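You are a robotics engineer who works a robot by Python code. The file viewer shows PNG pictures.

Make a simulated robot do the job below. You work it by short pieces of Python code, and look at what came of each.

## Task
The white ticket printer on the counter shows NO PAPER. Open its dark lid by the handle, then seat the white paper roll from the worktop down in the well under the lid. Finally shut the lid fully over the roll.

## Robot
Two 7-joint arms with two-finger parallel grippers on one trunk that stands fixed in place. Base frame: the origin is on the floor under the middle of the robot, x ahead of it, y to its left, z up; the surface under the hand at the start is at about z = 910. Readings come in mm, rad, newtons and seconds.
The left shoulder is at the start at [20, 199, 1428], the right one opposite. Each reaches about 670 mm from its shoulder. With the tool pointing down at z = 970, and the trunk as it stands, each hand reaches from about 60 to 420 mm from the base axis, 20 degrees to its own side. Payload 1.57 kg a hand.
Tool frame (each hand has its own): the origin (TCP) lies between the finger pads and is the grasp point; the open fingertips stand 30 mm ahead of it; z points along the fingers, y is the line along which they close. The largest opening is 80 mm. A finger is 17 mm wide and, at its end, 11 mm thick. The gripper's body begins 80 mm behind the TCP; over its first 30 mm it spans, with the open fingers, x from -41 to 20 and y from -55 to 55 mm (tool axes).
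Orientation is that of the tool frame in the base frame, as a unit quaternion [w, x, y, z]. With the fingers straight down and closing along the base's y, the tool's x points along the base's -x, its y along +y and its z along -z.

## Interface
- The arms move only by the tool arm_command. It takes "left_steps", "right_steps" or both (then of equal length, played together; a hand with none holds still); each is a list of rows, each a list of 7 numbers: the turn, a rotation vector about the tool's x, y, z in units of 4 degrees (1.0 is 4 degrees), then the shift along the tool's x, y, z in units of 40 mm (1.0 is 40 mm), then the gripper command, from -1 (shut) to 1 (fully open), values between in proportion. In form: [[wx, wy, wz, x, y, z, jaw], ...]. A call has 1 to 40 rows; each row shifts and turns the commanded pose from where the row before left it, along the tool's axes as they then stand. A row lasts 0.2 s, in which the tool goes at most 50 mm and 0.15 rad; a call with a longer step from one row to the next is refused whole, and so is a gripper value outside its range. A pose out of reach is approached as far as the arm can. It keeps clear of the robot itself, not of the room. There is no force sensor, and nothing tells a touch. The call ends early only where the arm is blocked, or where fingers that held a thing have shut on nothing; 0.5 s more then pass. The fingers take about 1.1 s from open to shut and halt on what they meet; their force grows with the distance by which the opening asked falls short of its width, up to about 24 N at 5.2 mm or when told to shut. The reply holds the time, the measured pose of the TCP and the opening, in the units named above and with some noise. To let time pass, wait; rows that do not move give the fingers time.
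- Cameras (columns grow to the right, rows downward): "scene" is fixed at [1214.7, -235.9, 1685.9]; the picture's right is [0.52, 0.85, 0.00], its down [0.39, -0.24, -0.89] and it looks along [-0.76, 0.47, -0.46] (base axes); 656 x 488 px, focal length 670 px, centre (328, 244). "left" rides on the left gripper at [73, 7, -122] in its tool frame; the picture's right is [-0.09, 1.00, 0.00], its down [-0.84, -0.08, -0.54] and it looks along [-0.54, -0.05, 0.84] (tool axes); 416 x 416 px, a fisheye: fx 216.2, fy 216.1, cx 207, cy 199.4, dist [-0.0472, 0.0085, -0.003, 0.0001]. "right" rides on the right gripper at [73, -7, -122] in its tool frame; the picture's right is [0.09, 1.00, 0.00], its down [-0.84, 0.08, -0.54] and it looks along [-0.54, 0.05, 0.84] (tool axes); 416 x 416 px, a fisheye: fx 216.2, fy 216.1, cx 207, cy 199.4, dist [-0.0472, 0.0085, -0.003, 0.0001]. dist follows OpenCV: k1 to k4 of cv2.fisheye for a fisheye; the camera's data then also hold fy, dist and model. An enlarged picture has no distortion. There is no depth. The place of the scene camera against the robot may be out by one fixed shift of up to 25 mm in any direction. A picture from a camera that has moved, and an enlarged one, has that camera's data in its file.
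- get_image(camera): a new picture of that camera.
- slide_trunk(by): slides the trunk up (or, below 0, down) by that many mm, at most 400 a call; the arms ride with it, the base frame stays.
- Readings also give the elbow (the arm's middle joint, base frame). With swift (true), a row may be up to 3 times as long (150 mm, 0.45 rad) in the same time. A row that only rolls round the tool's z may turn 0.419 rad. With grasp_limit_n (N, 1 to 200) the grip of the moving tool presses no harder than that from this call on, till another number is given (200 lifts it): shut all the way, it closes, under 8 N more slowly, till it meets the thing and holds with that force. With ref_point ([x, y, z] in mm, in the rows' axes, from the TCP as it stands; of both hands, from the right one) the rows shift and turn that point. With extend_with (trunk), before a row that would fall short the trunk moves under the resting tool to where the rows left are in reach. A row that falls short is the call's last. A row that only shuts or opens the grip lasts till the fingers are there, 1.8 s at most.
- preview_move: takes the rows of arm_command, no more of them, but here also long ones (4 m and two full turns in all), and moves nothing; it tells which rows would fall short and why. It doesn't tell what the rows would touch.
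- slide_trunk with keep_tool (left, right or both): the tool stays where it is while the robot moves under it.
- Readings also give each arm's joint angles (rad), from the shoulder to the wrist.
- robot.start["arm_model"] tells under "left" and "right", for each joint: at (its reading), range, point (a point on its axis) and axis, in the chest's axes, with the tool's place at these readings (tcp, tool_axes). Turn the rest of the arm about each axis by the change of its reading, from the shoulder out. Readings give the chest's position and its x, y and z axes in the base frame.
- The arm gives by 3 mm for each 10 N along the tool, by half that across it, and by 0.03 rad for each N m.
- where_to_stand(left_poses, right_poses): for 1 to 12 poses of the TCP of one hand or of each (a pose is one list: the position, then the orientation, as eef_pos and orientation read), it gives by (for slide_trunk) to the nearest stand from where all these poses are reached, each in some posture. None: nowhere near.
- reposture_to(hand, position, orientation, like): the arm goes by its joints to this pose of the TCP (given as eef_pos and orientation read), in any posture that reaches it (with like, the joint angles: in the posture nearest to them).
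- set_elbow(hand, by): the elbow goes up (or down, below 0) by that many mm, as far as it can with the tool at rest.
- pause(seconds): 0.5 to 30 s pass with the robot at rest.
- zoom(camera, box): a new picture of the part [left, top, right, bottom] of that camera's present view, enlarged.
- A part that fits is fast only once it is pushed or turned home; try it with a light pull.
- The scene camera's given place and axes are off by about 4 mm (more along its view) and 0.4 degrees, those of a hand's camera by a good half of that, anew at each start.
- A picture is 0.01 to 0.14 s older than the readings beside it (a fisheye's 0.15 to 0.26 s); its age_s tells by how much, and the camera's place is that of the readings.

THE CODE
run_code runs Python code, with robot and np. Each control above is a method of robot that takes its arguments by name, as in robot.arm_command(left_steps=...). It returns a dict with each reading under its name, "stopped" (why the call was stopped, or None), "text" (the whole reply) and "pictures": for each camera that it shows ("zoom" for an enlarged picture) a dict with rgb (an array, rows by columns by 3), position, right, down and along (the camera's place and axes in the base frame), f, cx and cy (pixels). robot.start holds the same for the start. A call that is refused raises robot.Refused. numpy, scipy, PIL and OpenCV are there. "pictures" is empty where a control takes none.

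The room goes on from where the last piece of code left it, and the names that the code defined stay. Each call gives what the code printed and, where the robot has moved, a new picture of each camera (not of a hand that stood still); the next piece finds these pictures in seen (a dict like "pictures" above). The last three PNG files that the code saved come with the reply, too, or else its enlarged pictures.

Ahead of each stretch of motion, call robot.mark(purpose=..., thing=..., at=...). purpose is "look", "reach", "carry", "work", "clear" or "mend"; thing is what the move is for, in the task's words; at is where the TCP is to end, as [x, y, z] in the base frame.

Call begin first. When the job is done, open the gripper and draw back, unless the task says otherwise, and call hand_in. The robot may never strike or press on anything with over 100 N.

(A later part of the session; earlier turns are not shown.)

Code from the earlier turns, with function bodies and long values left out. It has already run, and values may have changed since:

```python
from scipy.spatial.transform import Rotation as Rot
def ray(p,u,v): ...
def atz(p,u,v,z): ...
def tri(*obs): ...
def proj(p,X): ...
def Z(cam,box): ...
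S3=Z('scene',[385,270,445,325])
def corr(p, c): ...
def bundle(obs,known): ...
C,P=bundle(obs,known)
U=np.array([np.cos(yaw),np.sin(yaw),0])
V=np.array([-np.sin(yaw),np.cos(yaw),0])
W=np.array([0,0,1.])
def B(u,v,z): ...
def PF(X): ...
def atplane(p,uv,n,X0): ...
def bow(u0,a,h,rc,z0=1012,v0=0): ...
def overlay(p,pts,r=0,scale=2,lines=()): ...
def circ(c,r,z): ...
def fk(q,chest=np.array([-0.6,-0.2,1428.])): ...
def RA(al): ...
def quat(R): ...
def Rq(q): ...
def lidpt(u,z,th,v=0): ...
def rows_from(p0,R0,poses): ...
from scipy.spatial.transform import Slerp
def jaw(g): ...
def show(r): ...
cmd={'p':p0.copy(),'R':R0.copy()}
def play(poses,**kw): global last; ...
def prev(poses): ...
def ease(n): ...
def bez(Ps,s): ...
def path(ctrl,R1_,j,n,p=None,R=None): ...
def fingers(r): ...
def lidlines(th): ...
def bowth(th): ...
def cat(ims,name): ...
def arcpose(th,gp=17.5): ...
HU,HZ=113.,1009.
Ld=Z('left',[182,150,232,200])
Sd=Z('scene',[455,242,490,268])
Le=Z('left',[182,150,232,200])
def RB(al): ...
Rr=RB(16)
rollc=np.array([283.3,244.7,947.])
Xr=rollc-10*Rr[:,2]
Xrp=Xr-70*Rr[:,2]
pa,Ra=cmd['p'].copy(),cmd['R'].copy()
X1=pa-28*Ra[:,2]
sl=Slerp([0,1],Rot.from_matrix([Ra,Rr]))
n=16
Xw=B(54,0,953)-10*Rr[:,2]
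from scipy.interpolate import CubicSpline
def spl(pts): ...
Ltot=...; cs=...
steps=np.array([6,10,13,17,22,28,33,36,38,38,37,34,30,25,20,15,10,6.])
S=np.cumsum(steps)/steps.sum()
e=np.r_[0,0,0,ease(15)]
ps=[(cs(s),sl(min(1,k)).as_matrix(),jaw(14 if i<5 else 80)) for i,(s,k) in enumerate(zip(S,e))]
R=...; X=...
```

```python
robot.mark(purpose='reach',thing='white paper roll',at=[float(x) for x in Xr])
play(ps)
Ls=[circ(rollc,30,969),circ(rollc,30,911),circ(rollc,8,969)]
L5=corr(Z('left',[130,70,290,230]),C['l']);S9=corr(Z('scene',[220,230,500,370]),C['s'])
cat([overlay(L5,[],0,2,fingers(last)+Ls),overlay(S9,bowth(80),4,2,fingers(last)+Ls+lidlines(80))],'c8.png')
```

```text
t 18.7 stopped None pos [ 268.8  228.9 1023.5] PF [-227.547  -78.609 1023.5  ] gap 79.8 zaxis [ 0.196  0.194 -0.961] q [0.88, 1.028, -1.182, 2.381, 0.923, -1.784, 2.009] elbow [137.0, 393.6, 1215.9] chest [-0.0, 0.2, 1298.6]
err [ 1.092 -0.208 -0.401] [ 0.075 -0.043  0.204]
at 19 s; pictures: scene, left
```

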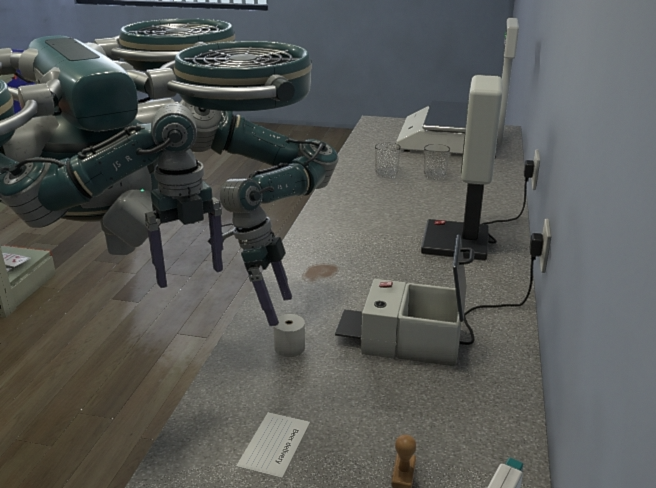

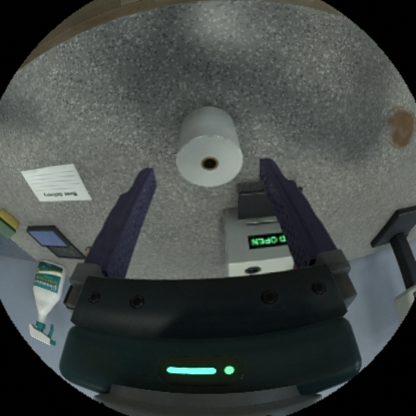

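View /workdir/runs/start0/c8.png

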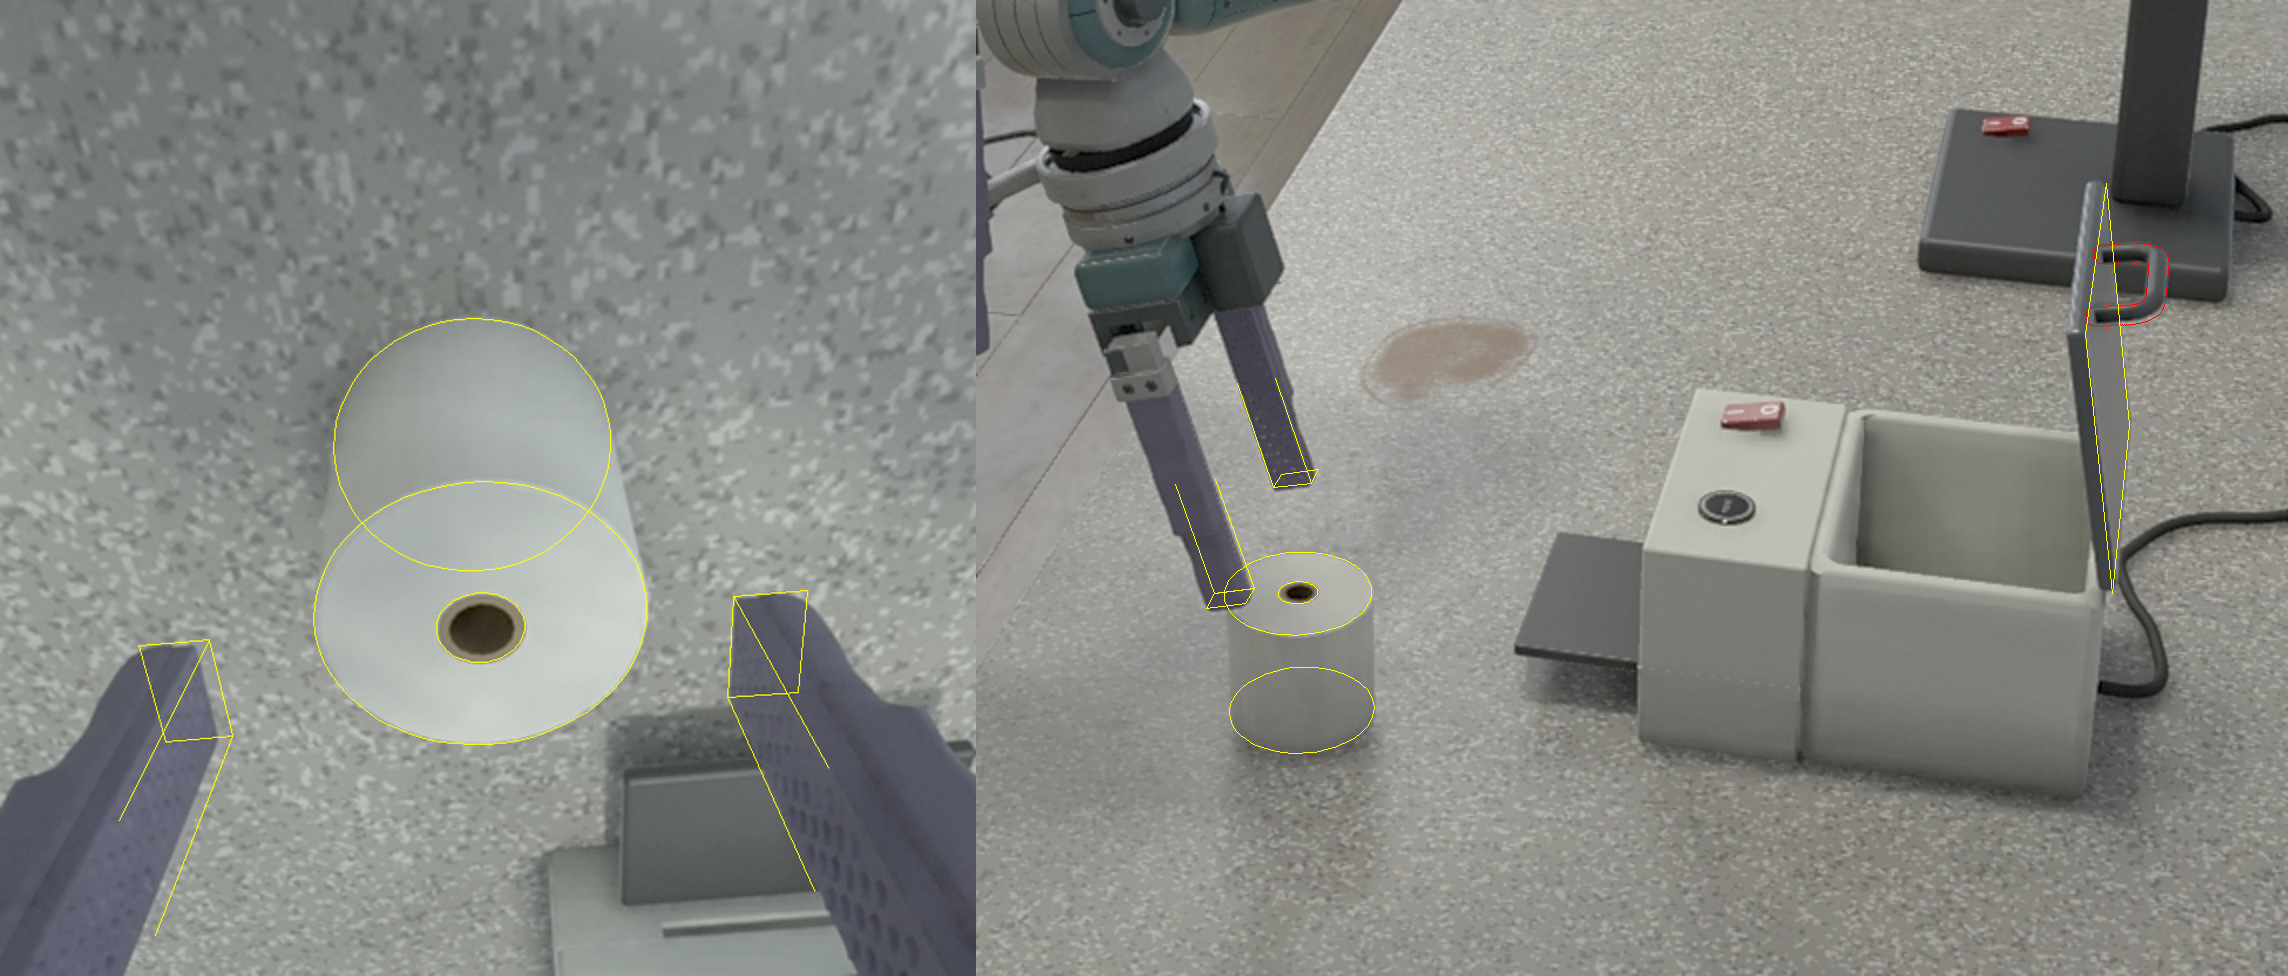

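```python
robot.mark(purpose='reach',thing='white paper roll',at=[float(x) for x in Xr])
ps=path([Xr+0.5*V],Rr,1.0,7)+[(Xr+0.5*V,Rr,-1.0)]
play(ps,grasp_limit_n=18)
g_p=np.array(last['left_eef_pos']);g_R=Rq(last['left_orientation'])
L6=corr(Z('left',[130,110,290,270]),C['l'])
overlay(L6,[],0,2,fingers(last)+Ls).save('c9.png')
```

```text
t 21.7 stopped None pos [281.  242.  956.2] PF [-209.657  -77.973  956.2  ] gap 58.9 zaxis [ 0.197  0.193 -0.961] q [0.738, 1.014, -1.267, 2.173, 0.724, -1.557, 1.92] elbow [125.9, 389.7, 1193.5] chest [-0.0, 0.2, 1298.6]
err [ 0.003 -1.105 -0.413] [0.18  0.    0.189]
at 22 s; pictures: scene, left, c9.png
```

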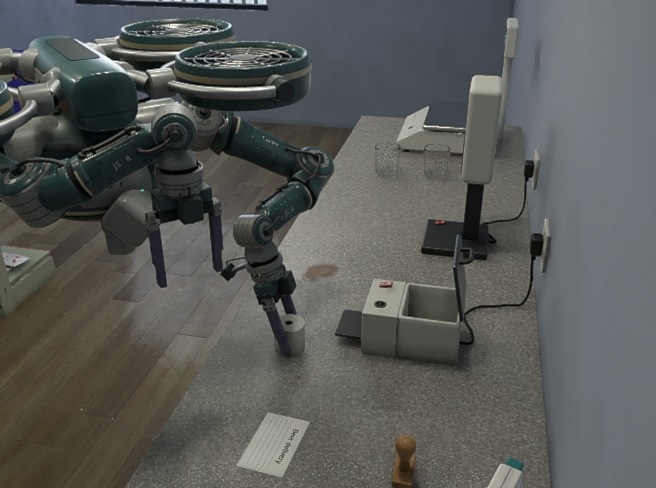

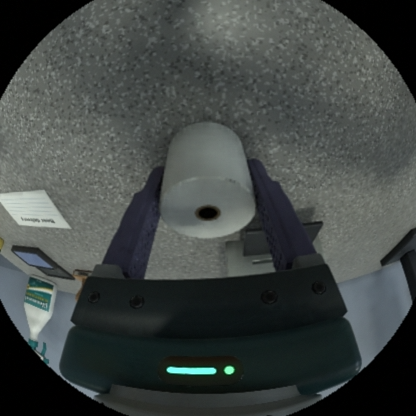

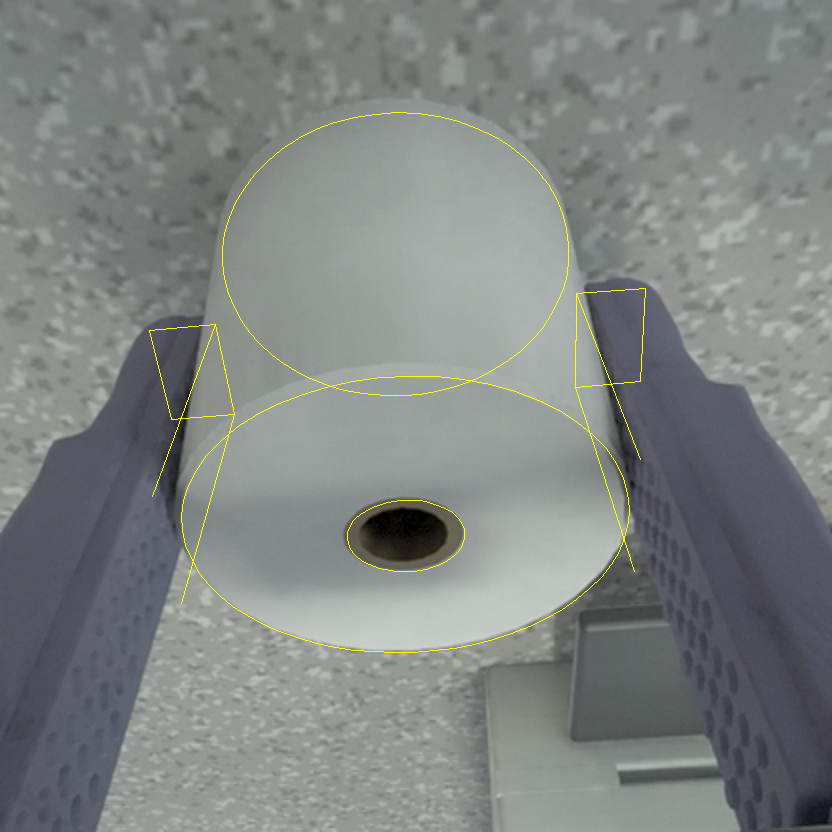

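```python
Xw=B(49,0.5,963)
robot.mark(purpose='carry',thing='white paper roll',at=[float(x) for x in Xw])
pa=cmd['p'].copy()
ps=path([B(-210,-77,1085),B(-150,-50,1135),B(49,0.5,1110),B(48,0.5,1066)],Rr,-1.0,16)
for X,R,j in ps: print(PF(X))
print(np.abs(np.array(rows_from(pa,Rr,ps))).max(0))
if prev(ps): play(ps)
L7=corr(Z('left',[100,80,315,295]),C['l']);S10=corr(Z('scene',[330,215,510,370]),C['s'])
def rect(z): return [B(u,v,z) for u,v in[(5.5,-57),(5.5,57),(106,57),(106,-57),(5.5,-57)]]
cat([overlay(L7,[],0,2,[rect(1004),rect(917)]),overlay(S10,[],0,2,[rect(1004)])],'c10.png')
```

```text
[-208.77   -77.079  968.691]
[-207.612  -76.498  987.32 ]
[-204.045  -74.968 1009.922]
[-196.471  -72.01  1033.839]
[-183.4    -67.275 1056.61 ]
[-163.876  -60.638 1076.203]
[-137.876  -52.275 1091.18 ]
[-106.555  -42.668 1100.788]
[ -72.223  -32.557 1104.968]
[ -38.     -22.817 1104.276]
[  -7.206  -14.297 1099.746]
[  17.406   -7.64  1092.699]
[  34.338   -3.133 1084.554]
[  43.759   -0.646 1076.656]
[  47.421    0.329 1070.163]
[  48.     0.5 1066. ]
[0.    0.    0.    0.854 0.253 0.523 1.   ]
every row is in reach
t 25.2 stopped None pos [ 407.6  478.1 1065. ] PF [  46.81    -0.545 1065.   ] gap 58.9 zaxis [ 0.197  0.193 -0.961] q [1.164, 1.073, -1.016, 1.07, 1.129, -1.435, 0.719] elbow [148.6, 400.1, 1257.6] chest [-0.7, 0.2, 1297.4]
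err [-0.102 -1.58  -1.   ] [0.18  0.    0.189]
at 25 s; pictures: scene, left
```

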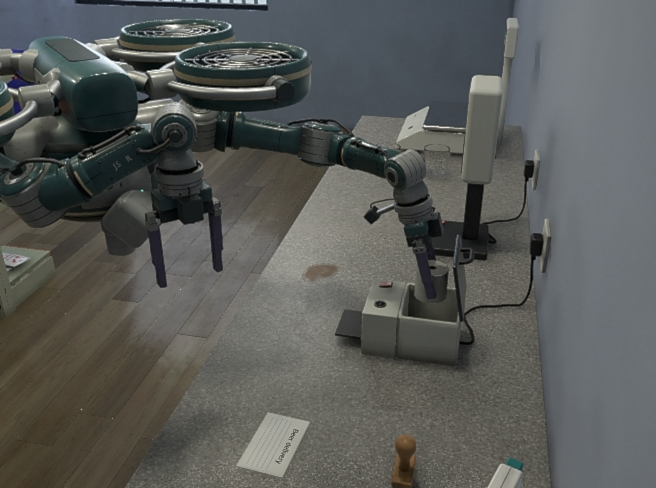

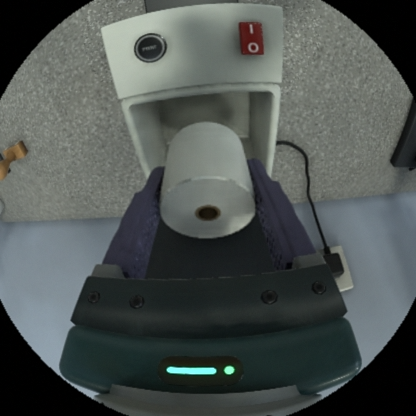

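View /workdir/runs/start0/c10.png

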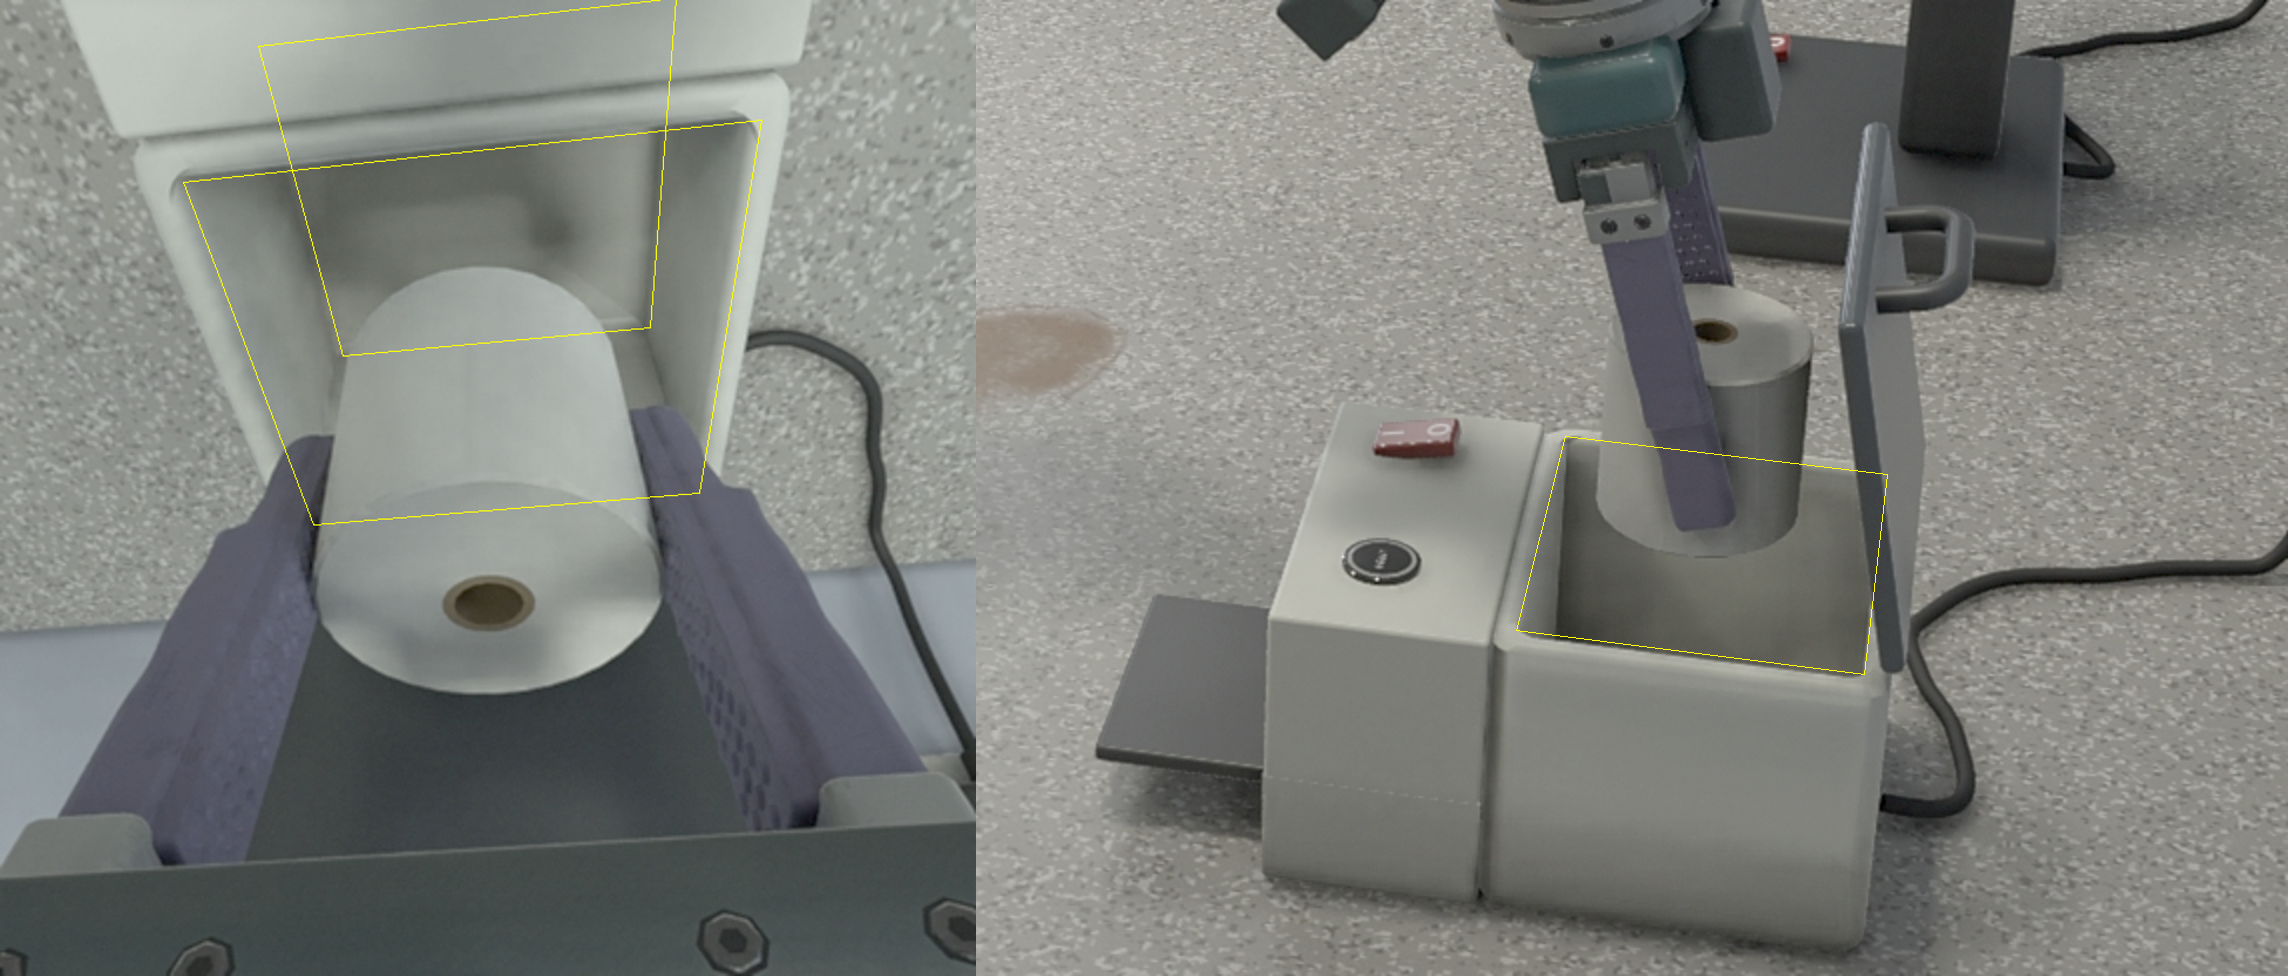

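```python
Xw=B(53,0.8,962)
robot.mark(purpose='carry',thing='white paper roll',at=[float(x) for x in Xw])
pa=cmd['p'].copy();steps=np.array([7,14,19,20,17,12,8,4.5,2.5]);S=np.cumsum(steps)/steps.sum()
ps=[(pa+(Xw-pa)*s,Rr,-1.0) for s in S]
if prev(ps): play(ps)
L8=corr(Z('left',[100,80,315,295]),C['l']);S10=corr(Z('scene',[330,215,510,370]),C['s'])
cat([overlay(L8,[],0,2,[rect(1004),rect(917)]),overlay(S10,[],0,2,[rect(1004)])],'c11.png')
```

```text
every row is in reach
t 27.4 stopped None pos [411.7 482.8 963.1] PF [ 53.033  -0.121 963.1  ] gap 58.9 zaxis [ 0.197  0.193 -0.961] q [0.983, 0.906, -1.019, 0.766, 1.114, -1.134, 0.627] elbow [165.5, 372.6, 1217.0] chest [-0.6, 0.4, 1297.6]
err [ 0.674 -0.628  1.1  ] [0.18  0.    0.189]
at 27 s; pictures: scene, left
```

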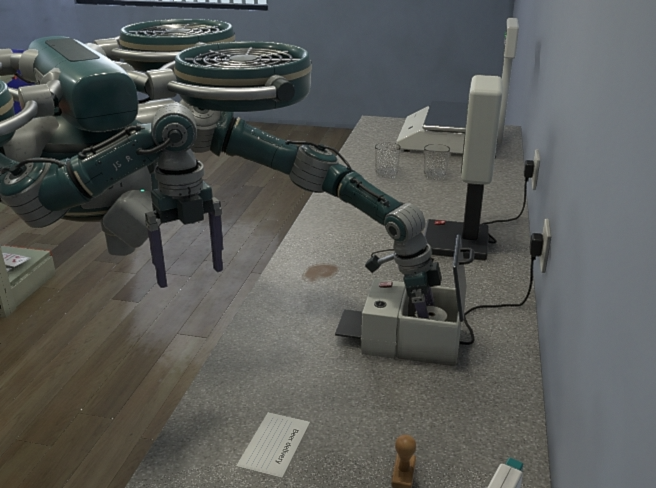

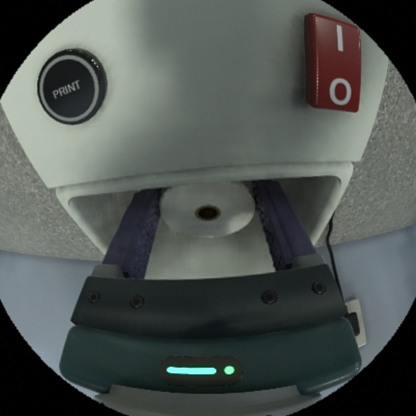

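View /workdir/runs/start0/c11.png

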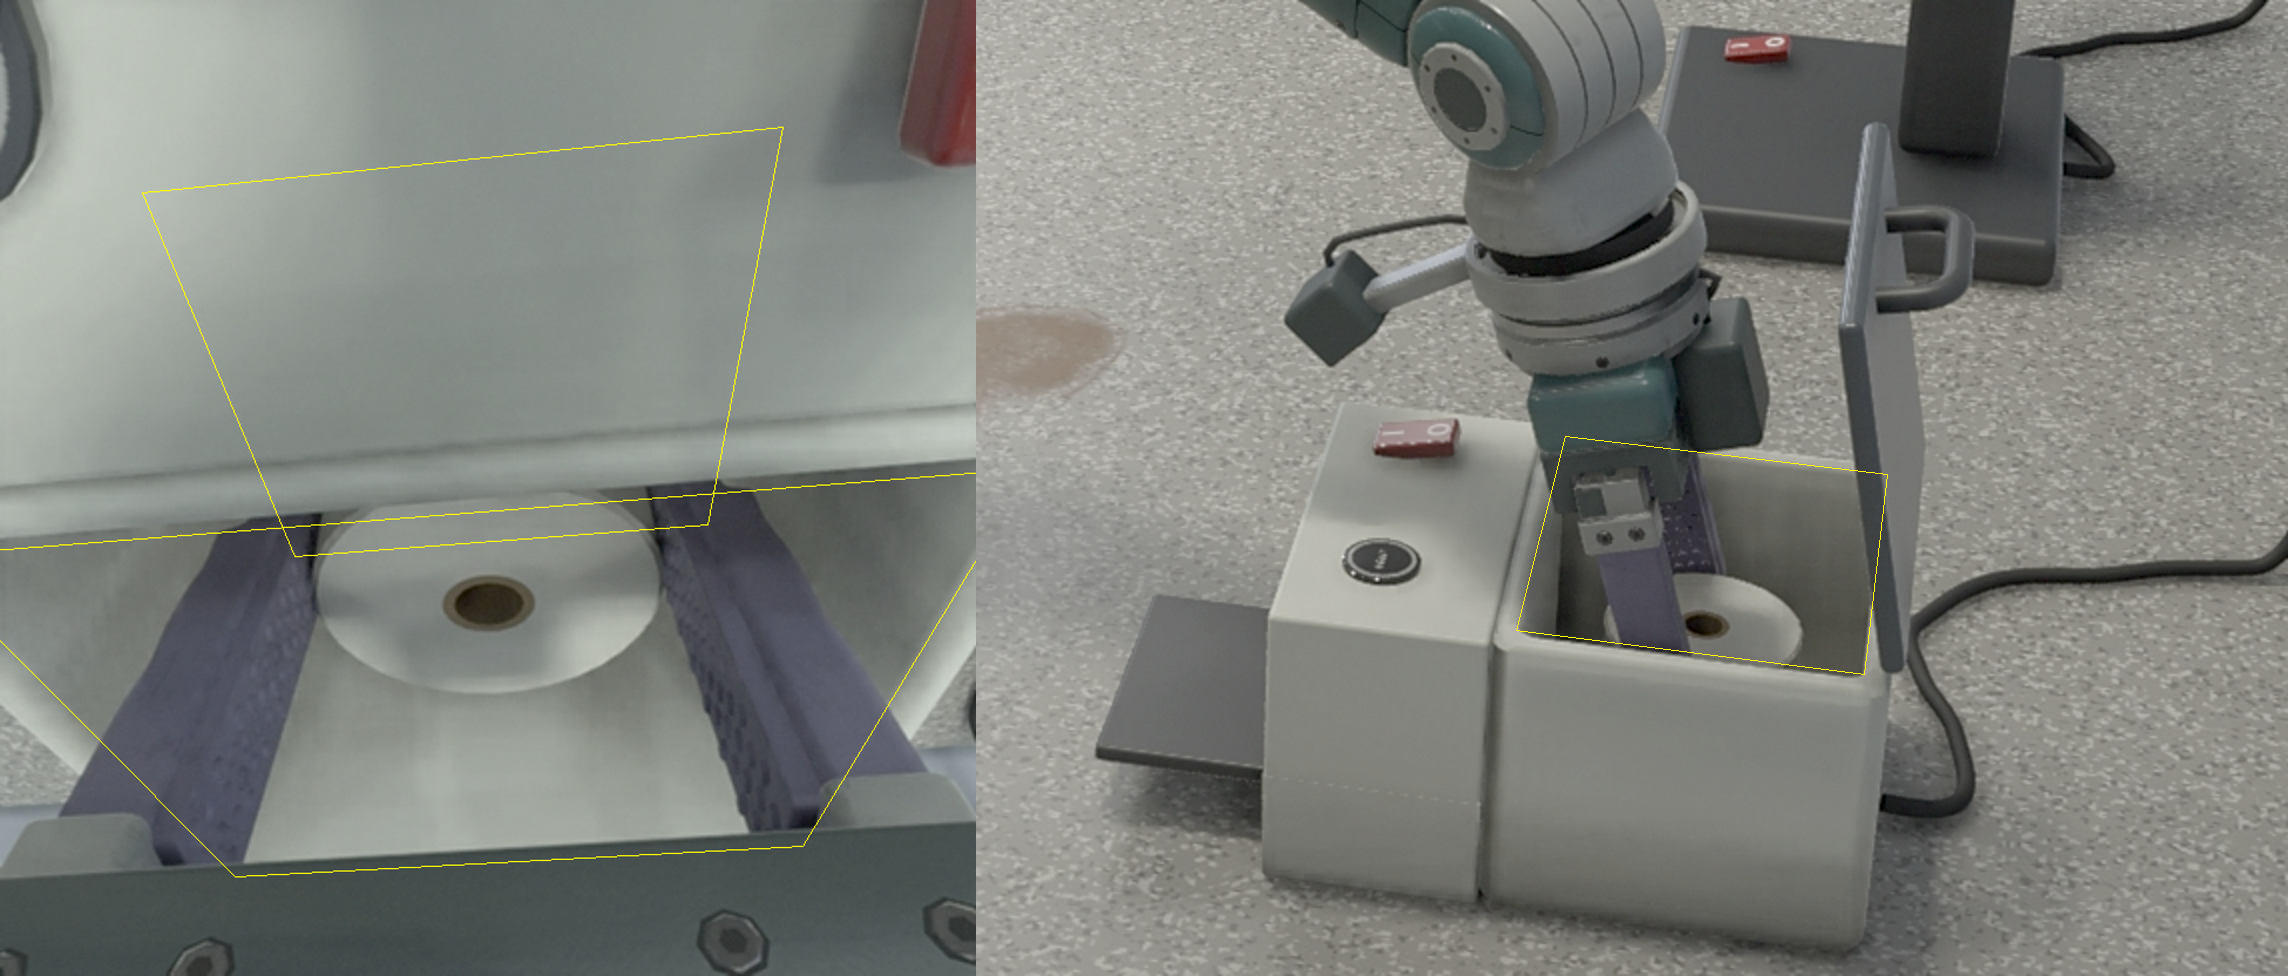

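```python
Rh=RA(25.5);Xh=lidpt(13,1034,80)-21*Rh[:,2]+0.8*Rh[:,1]+0.5*V;Xhp=Xh-20*Rh[:,2]
pa=cmd['p'].copy()
cs,Ltot=spl([pa,B(47,0.8,1005),B(39,0.8,1060),B(36,0.8,1120),B(52,0.5,1163),B(80,0.5,1173),Xh-35*Rh[:,2]-1*U,Xhp])
steps=np.array([10,18,22,23,23,22,21,20,19,18,17,15,13,11,9,7,4.]);S=np.cumsum(steps)/steps.sum();print(Ltot,steps.sum())
e=np.r_[0,0,0,np.cumsum([3,6.5,8.2,8.3,8.3,8.3,8.3,8.3,8.3,8.3,7.5,4.7,2,0])/90]
sl=Slerp([0,1],Rot.from_matrix([Rr,Rh]))
ps=[(cs(s),sl(min(1,k)).as_matrix(),jaw(69 if i<3 else 14)) for i,(s,k) in enumerate(zip(S,e))]
def lid_dist(X,th):
    q=PF(X);t=np.radians(th);du,dz=q[0]-HU,q[2]-HZ
    a=-du*np.cos(t)+dz*np.sin(t);w=du*np.sin(t)+dz*np.cos(t)
    return np.linalg.norm([max(0,a-113,-a),max(0,abs(w)-3),max(0,abs(q[1])-64)])
for i,(X,R,j) in enumerate(ps):
    g=np.clip(69-14.5*(i-4),14,69)/2
    pts=[(x,s*(g+y),z) for x in(-8.5,8.5) for s in(-1,1) for y in(0,11) for z in(30,15,0)]+[(x,s*(g+16),z) for x in(-10,10) for s in(-1,1) for z in(-6,-30,-60)]+[(x,y,z) for x in(-41,20) for y in(-55,55) for z in(-80,-110)]
    print(PF(X),round(e[i],2),round(min(lid_dist(X+R@np.array(q),80) for q in pts),1))
print(np.abs(np.array(rows_from(pa,Rr,ps))).max(0))
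ok=prev([(pa,Rr,jaw(69))]+ps+[(Xh,Rh,jaw(14))])
```

```text
269.0530175098281 272.0
[ 51.664   0.802 971.795] 0.0 31.5
[ 49.226   0.803 989.428] 0.0 30.8
[  46.118    0.798 1010.986] 0.0 30.1
[  42.748    0.789 1033.523] 0.03 28.2
[  39.531    0.795 1056.018] 0.11 38.6
[  36.935    0.83  1077.485] 0.2 36.6
[  35.534    0.85  1098.123] 0.29 32.5
[  35.867    0.808 1118.158] 0.38 29.0
[  38.525    0.686 1137.423] 0.47 24.5
[  45.035    0.554 1154.208] 0.57 21.5
[  56.656    0.488 1166.834] 0.66 26.4
[  70.839    0.491 1173.015] 0.75 26.4
[  83.567    0.502 1171.954] 0.84 20.2
[  92.879    0.501 1165.967] 0.93 11.3
[  98.486    0.5   1158.932] 0.98 3.4
[ 101.693    0.5   1152.792] 1.0 1.5
[ 103.326    0.5   1149.172] 1.0 2.5
[0.172 0.172 2.07  0.24  0.332 0.565 0.725]
every row is in reach
at 27 s; pictures: scene
```

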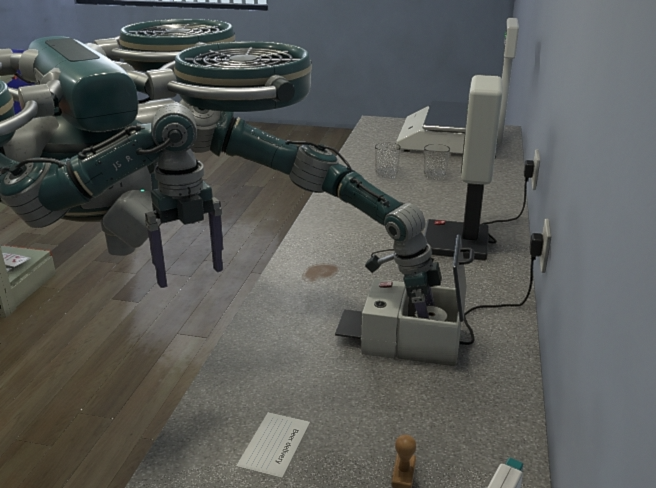

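```python
Xhp=Xh-27*Rh[:,2]
cs,Ltot=spl([pa,B(47,0.8,1005),B(39,0.8,1060),B(36,0.8,1120),B(52,0.5,1163),B(80,0.5,1173),Xh-36*Rh[:,2]-2*U,Xhp])
steps=np.array([10,18,22,23,23,22,21,20,19,18,17,15,13,11,8,5.]);S=np.cumsum(steps)/steps.sum()
ps=[(cs(s),sl(min(1,k)).as_matrix(),jaw(69 if i<4 else 14)) for i,(s,k) in enumerate(zip(S,e))]
robot.mark(purpose='clear',thing='white paper roll',at=[float(x) for x in ps[3][0]])
play([(pa,Rr,jaw(69))])
if last['left_finger_gap']>66:
    robot.mark(purpose='reach',thing='handle of the dark lid',at=[float(x) for x in Xh])
    play(ps)
rc=B(55.5,0,0);Ls=[circ(rc,30,976),circ(rc,30,918),circ(rc,8,976)]
L9=corr(Z('left',[50,70,250,270]),C['l']);S11=corr(Z('scene',[360,215,510,365]),C['s'])
cat([overlay(p,bowth(80),4,2,fingers(last)+Ls) for p in(L9,S11)],'c12.png')
```

```text
t 28.1 stopped None pos [411.4 482.4 960.8] PF [ 52.538  -0.191 960.8  ] gap 69.3 zaxis [ 0.197  0.193 -0.961] q [0.981, 0.899, -1.021, 0.756, 1.114, -1.129, 0.621] elbow [168.1, 373.1, 1214.6] chest [-0.6, 0.3, 1297.3]
err [ 0.374 -1.028 -1.2  ] [0.18  0.    0.189]
t 31.6 stopped None pos [ 446.4  515.5 1157.4] PF [ 100.692   -1.535 1157.4  ] gap 13.6 zaxis [ 0.304  0.305 -0.903] q [1.497, 0.962, -1.101, 0.799, 1.011, -1.452, -1.018] elbow [176.5, 380.0, 1300.6] chest [0.0, 1.4, 1298.8]
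err [ 1.707 -1.171  1.91 ] [ 0.004  0.056 -0.01 ]
at 32 s; pictures: scene, left
```

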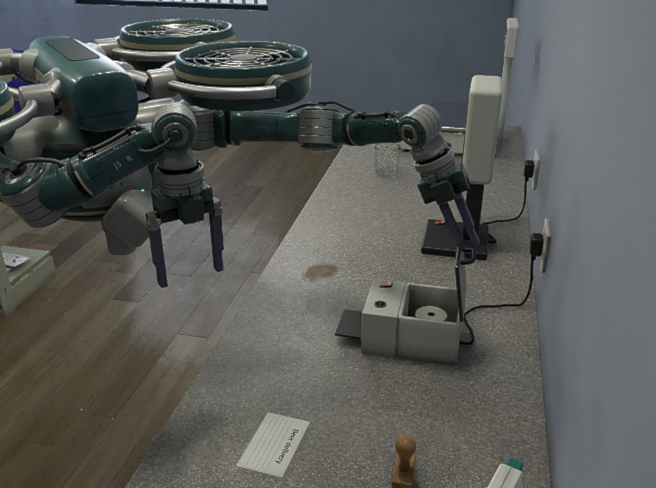

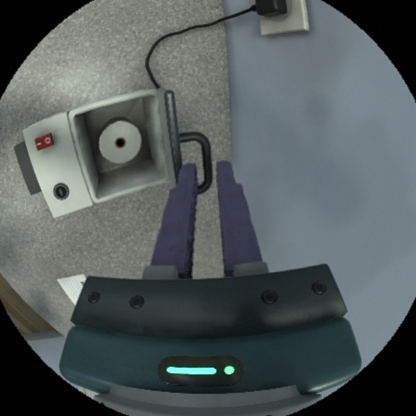

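View /workdir/runs/start0/c12.png

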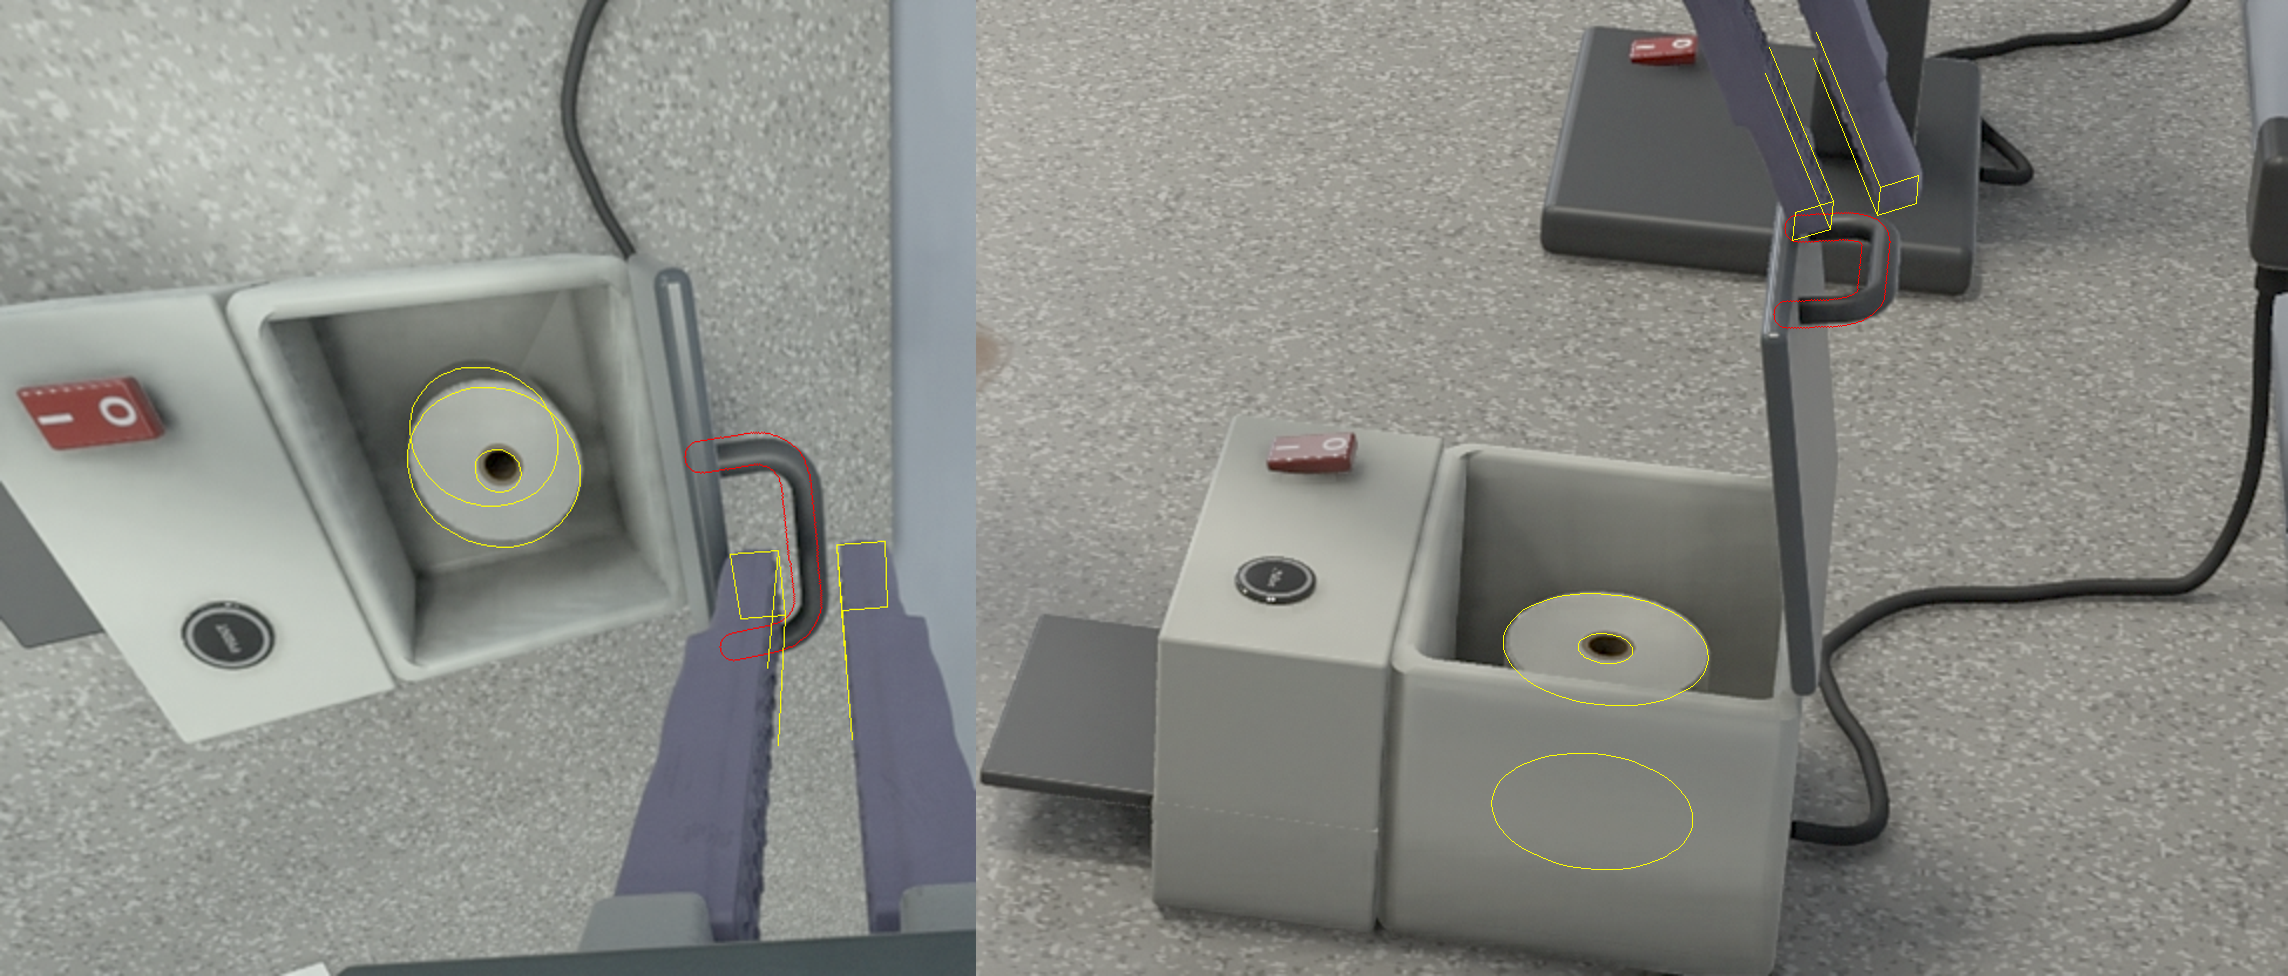

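```python
Rh=RA(25.7);Xh=lidpt(13,1034,81.1)-20.5*Rh[:,2]+0.4*Rh[:,1]+1.0*V
robot.mark(purpose='reach',thing='handle of the dark lid',at=[float(x) for x in Xh])
ps=path([Xh],Rh,jaw(14),4)+[(Xh,Rh,-1.0)]
if prev(ps): play(ps,grasp_limit_n=14)
L9=corr(Z('left',[130,100,270,240]),C['l']);S11=corr(Z('scene',[420,215,520,315]),C['s'])
cat([overlay(p,bowth(81.1),4,2,fingers(last)) for p in(L9,S11)],'c13.png')
```

```text
every row is in reach
t 33.4 stopped None pos [ 453.4  526.  1129.3] PF [ 113.066    0.94  1129.3  ] gap 7.8 zaxis [ 0.306  0.308 -0.901] q [1.459, 0.894, -1.098, 0.63, 1.005, -1.335, -1.082] elbow [185.5, 370.0, 1292.8] chest [-0.3, 0.9, 1298.6]
err [-0.405 -0.489 -1.009] [-0.041  0.096 -0.263]
at 33 s; pictures: scene, left
```

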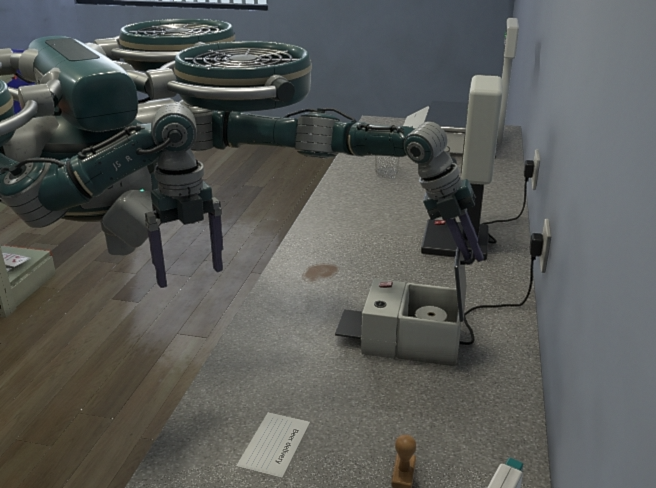

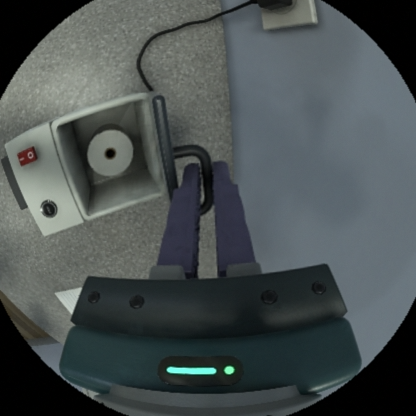

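View /workdir/runs/start0/c13.png

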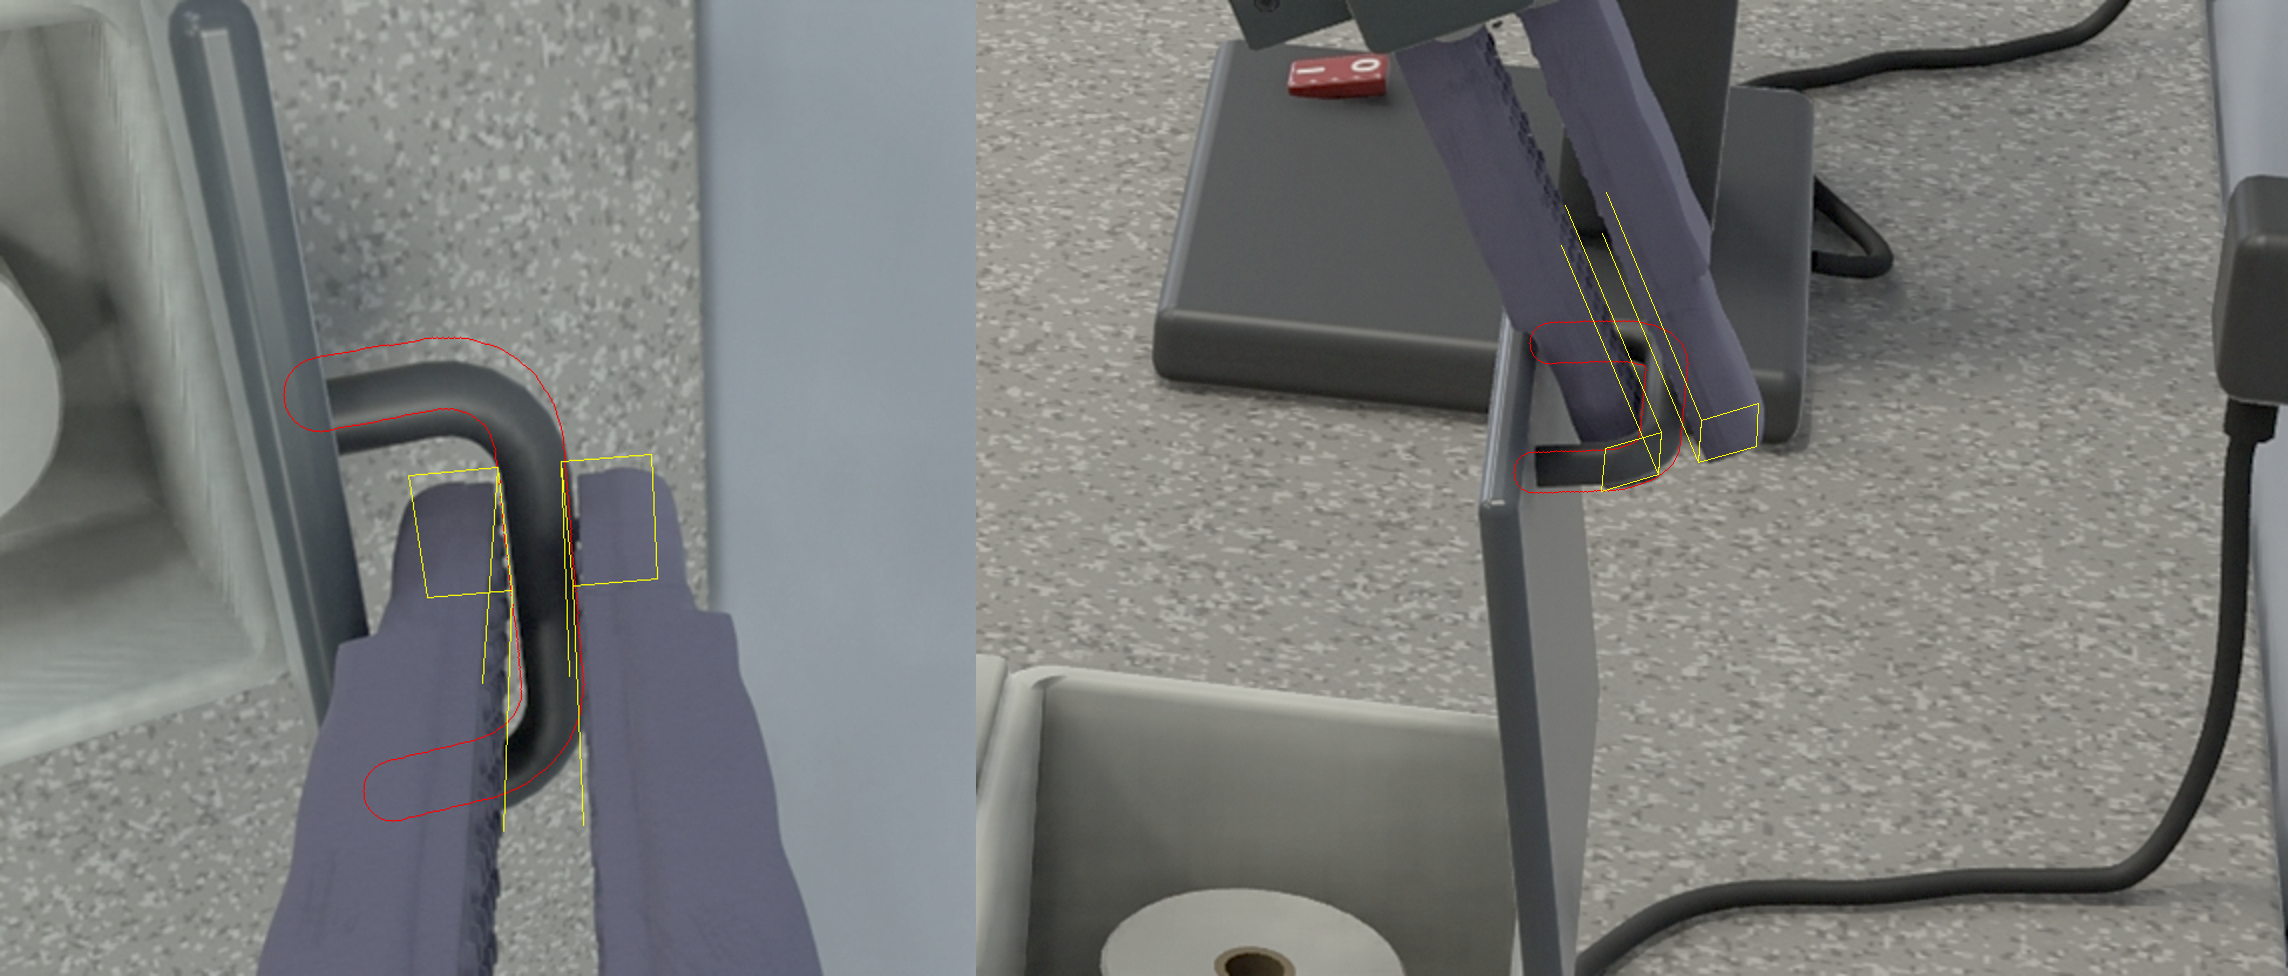

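```python
ps=[]
for s in ease(16):
    X,R,j=arcpose(81*(1-s),20.5-1.0*s);ps.append((X+0.5*V,R,j))
X,R,j=arcpose(0,17.5);ps.append((X+0.5*V,R,j))
robot.mark(purpose='work',thing='dark lid, shut over the roll',at=[float(x) for x in ps[-1][0]])
if prev(ps): play(ps)
L9=corr(Z('left',[150,85,290,225]),C['l']);S12=corr(Z('scene',[385,270,445,325]),C['s']);R5=Z('right',[345,120,405,180])
cat([overlay(S3,[],0,1),overlay(S12,[],0,1,lidlines(0)),overlay(R5,[],0,1)],'c14.png')
```

```text
every row is in reach
t 37.0 stopped None pos [ 378.7  449.5 1053.4] PF [   6.152   -0.333 1053.4  ] gap 7.4 zaxis [ 0.218  0.222 -0.95 ] q [1.059, 1.246, -1.089, 1.468, 1.148, -1.374, -0.567] elbow [109.6, 419.0, 1261.3] chest [-0.4, 1.2, 1298.7]
err [-0.43  -1.607  2.757] [-0.122  0.19  -0.203]
at 37 s; pictures: scene, left, c14.png
```

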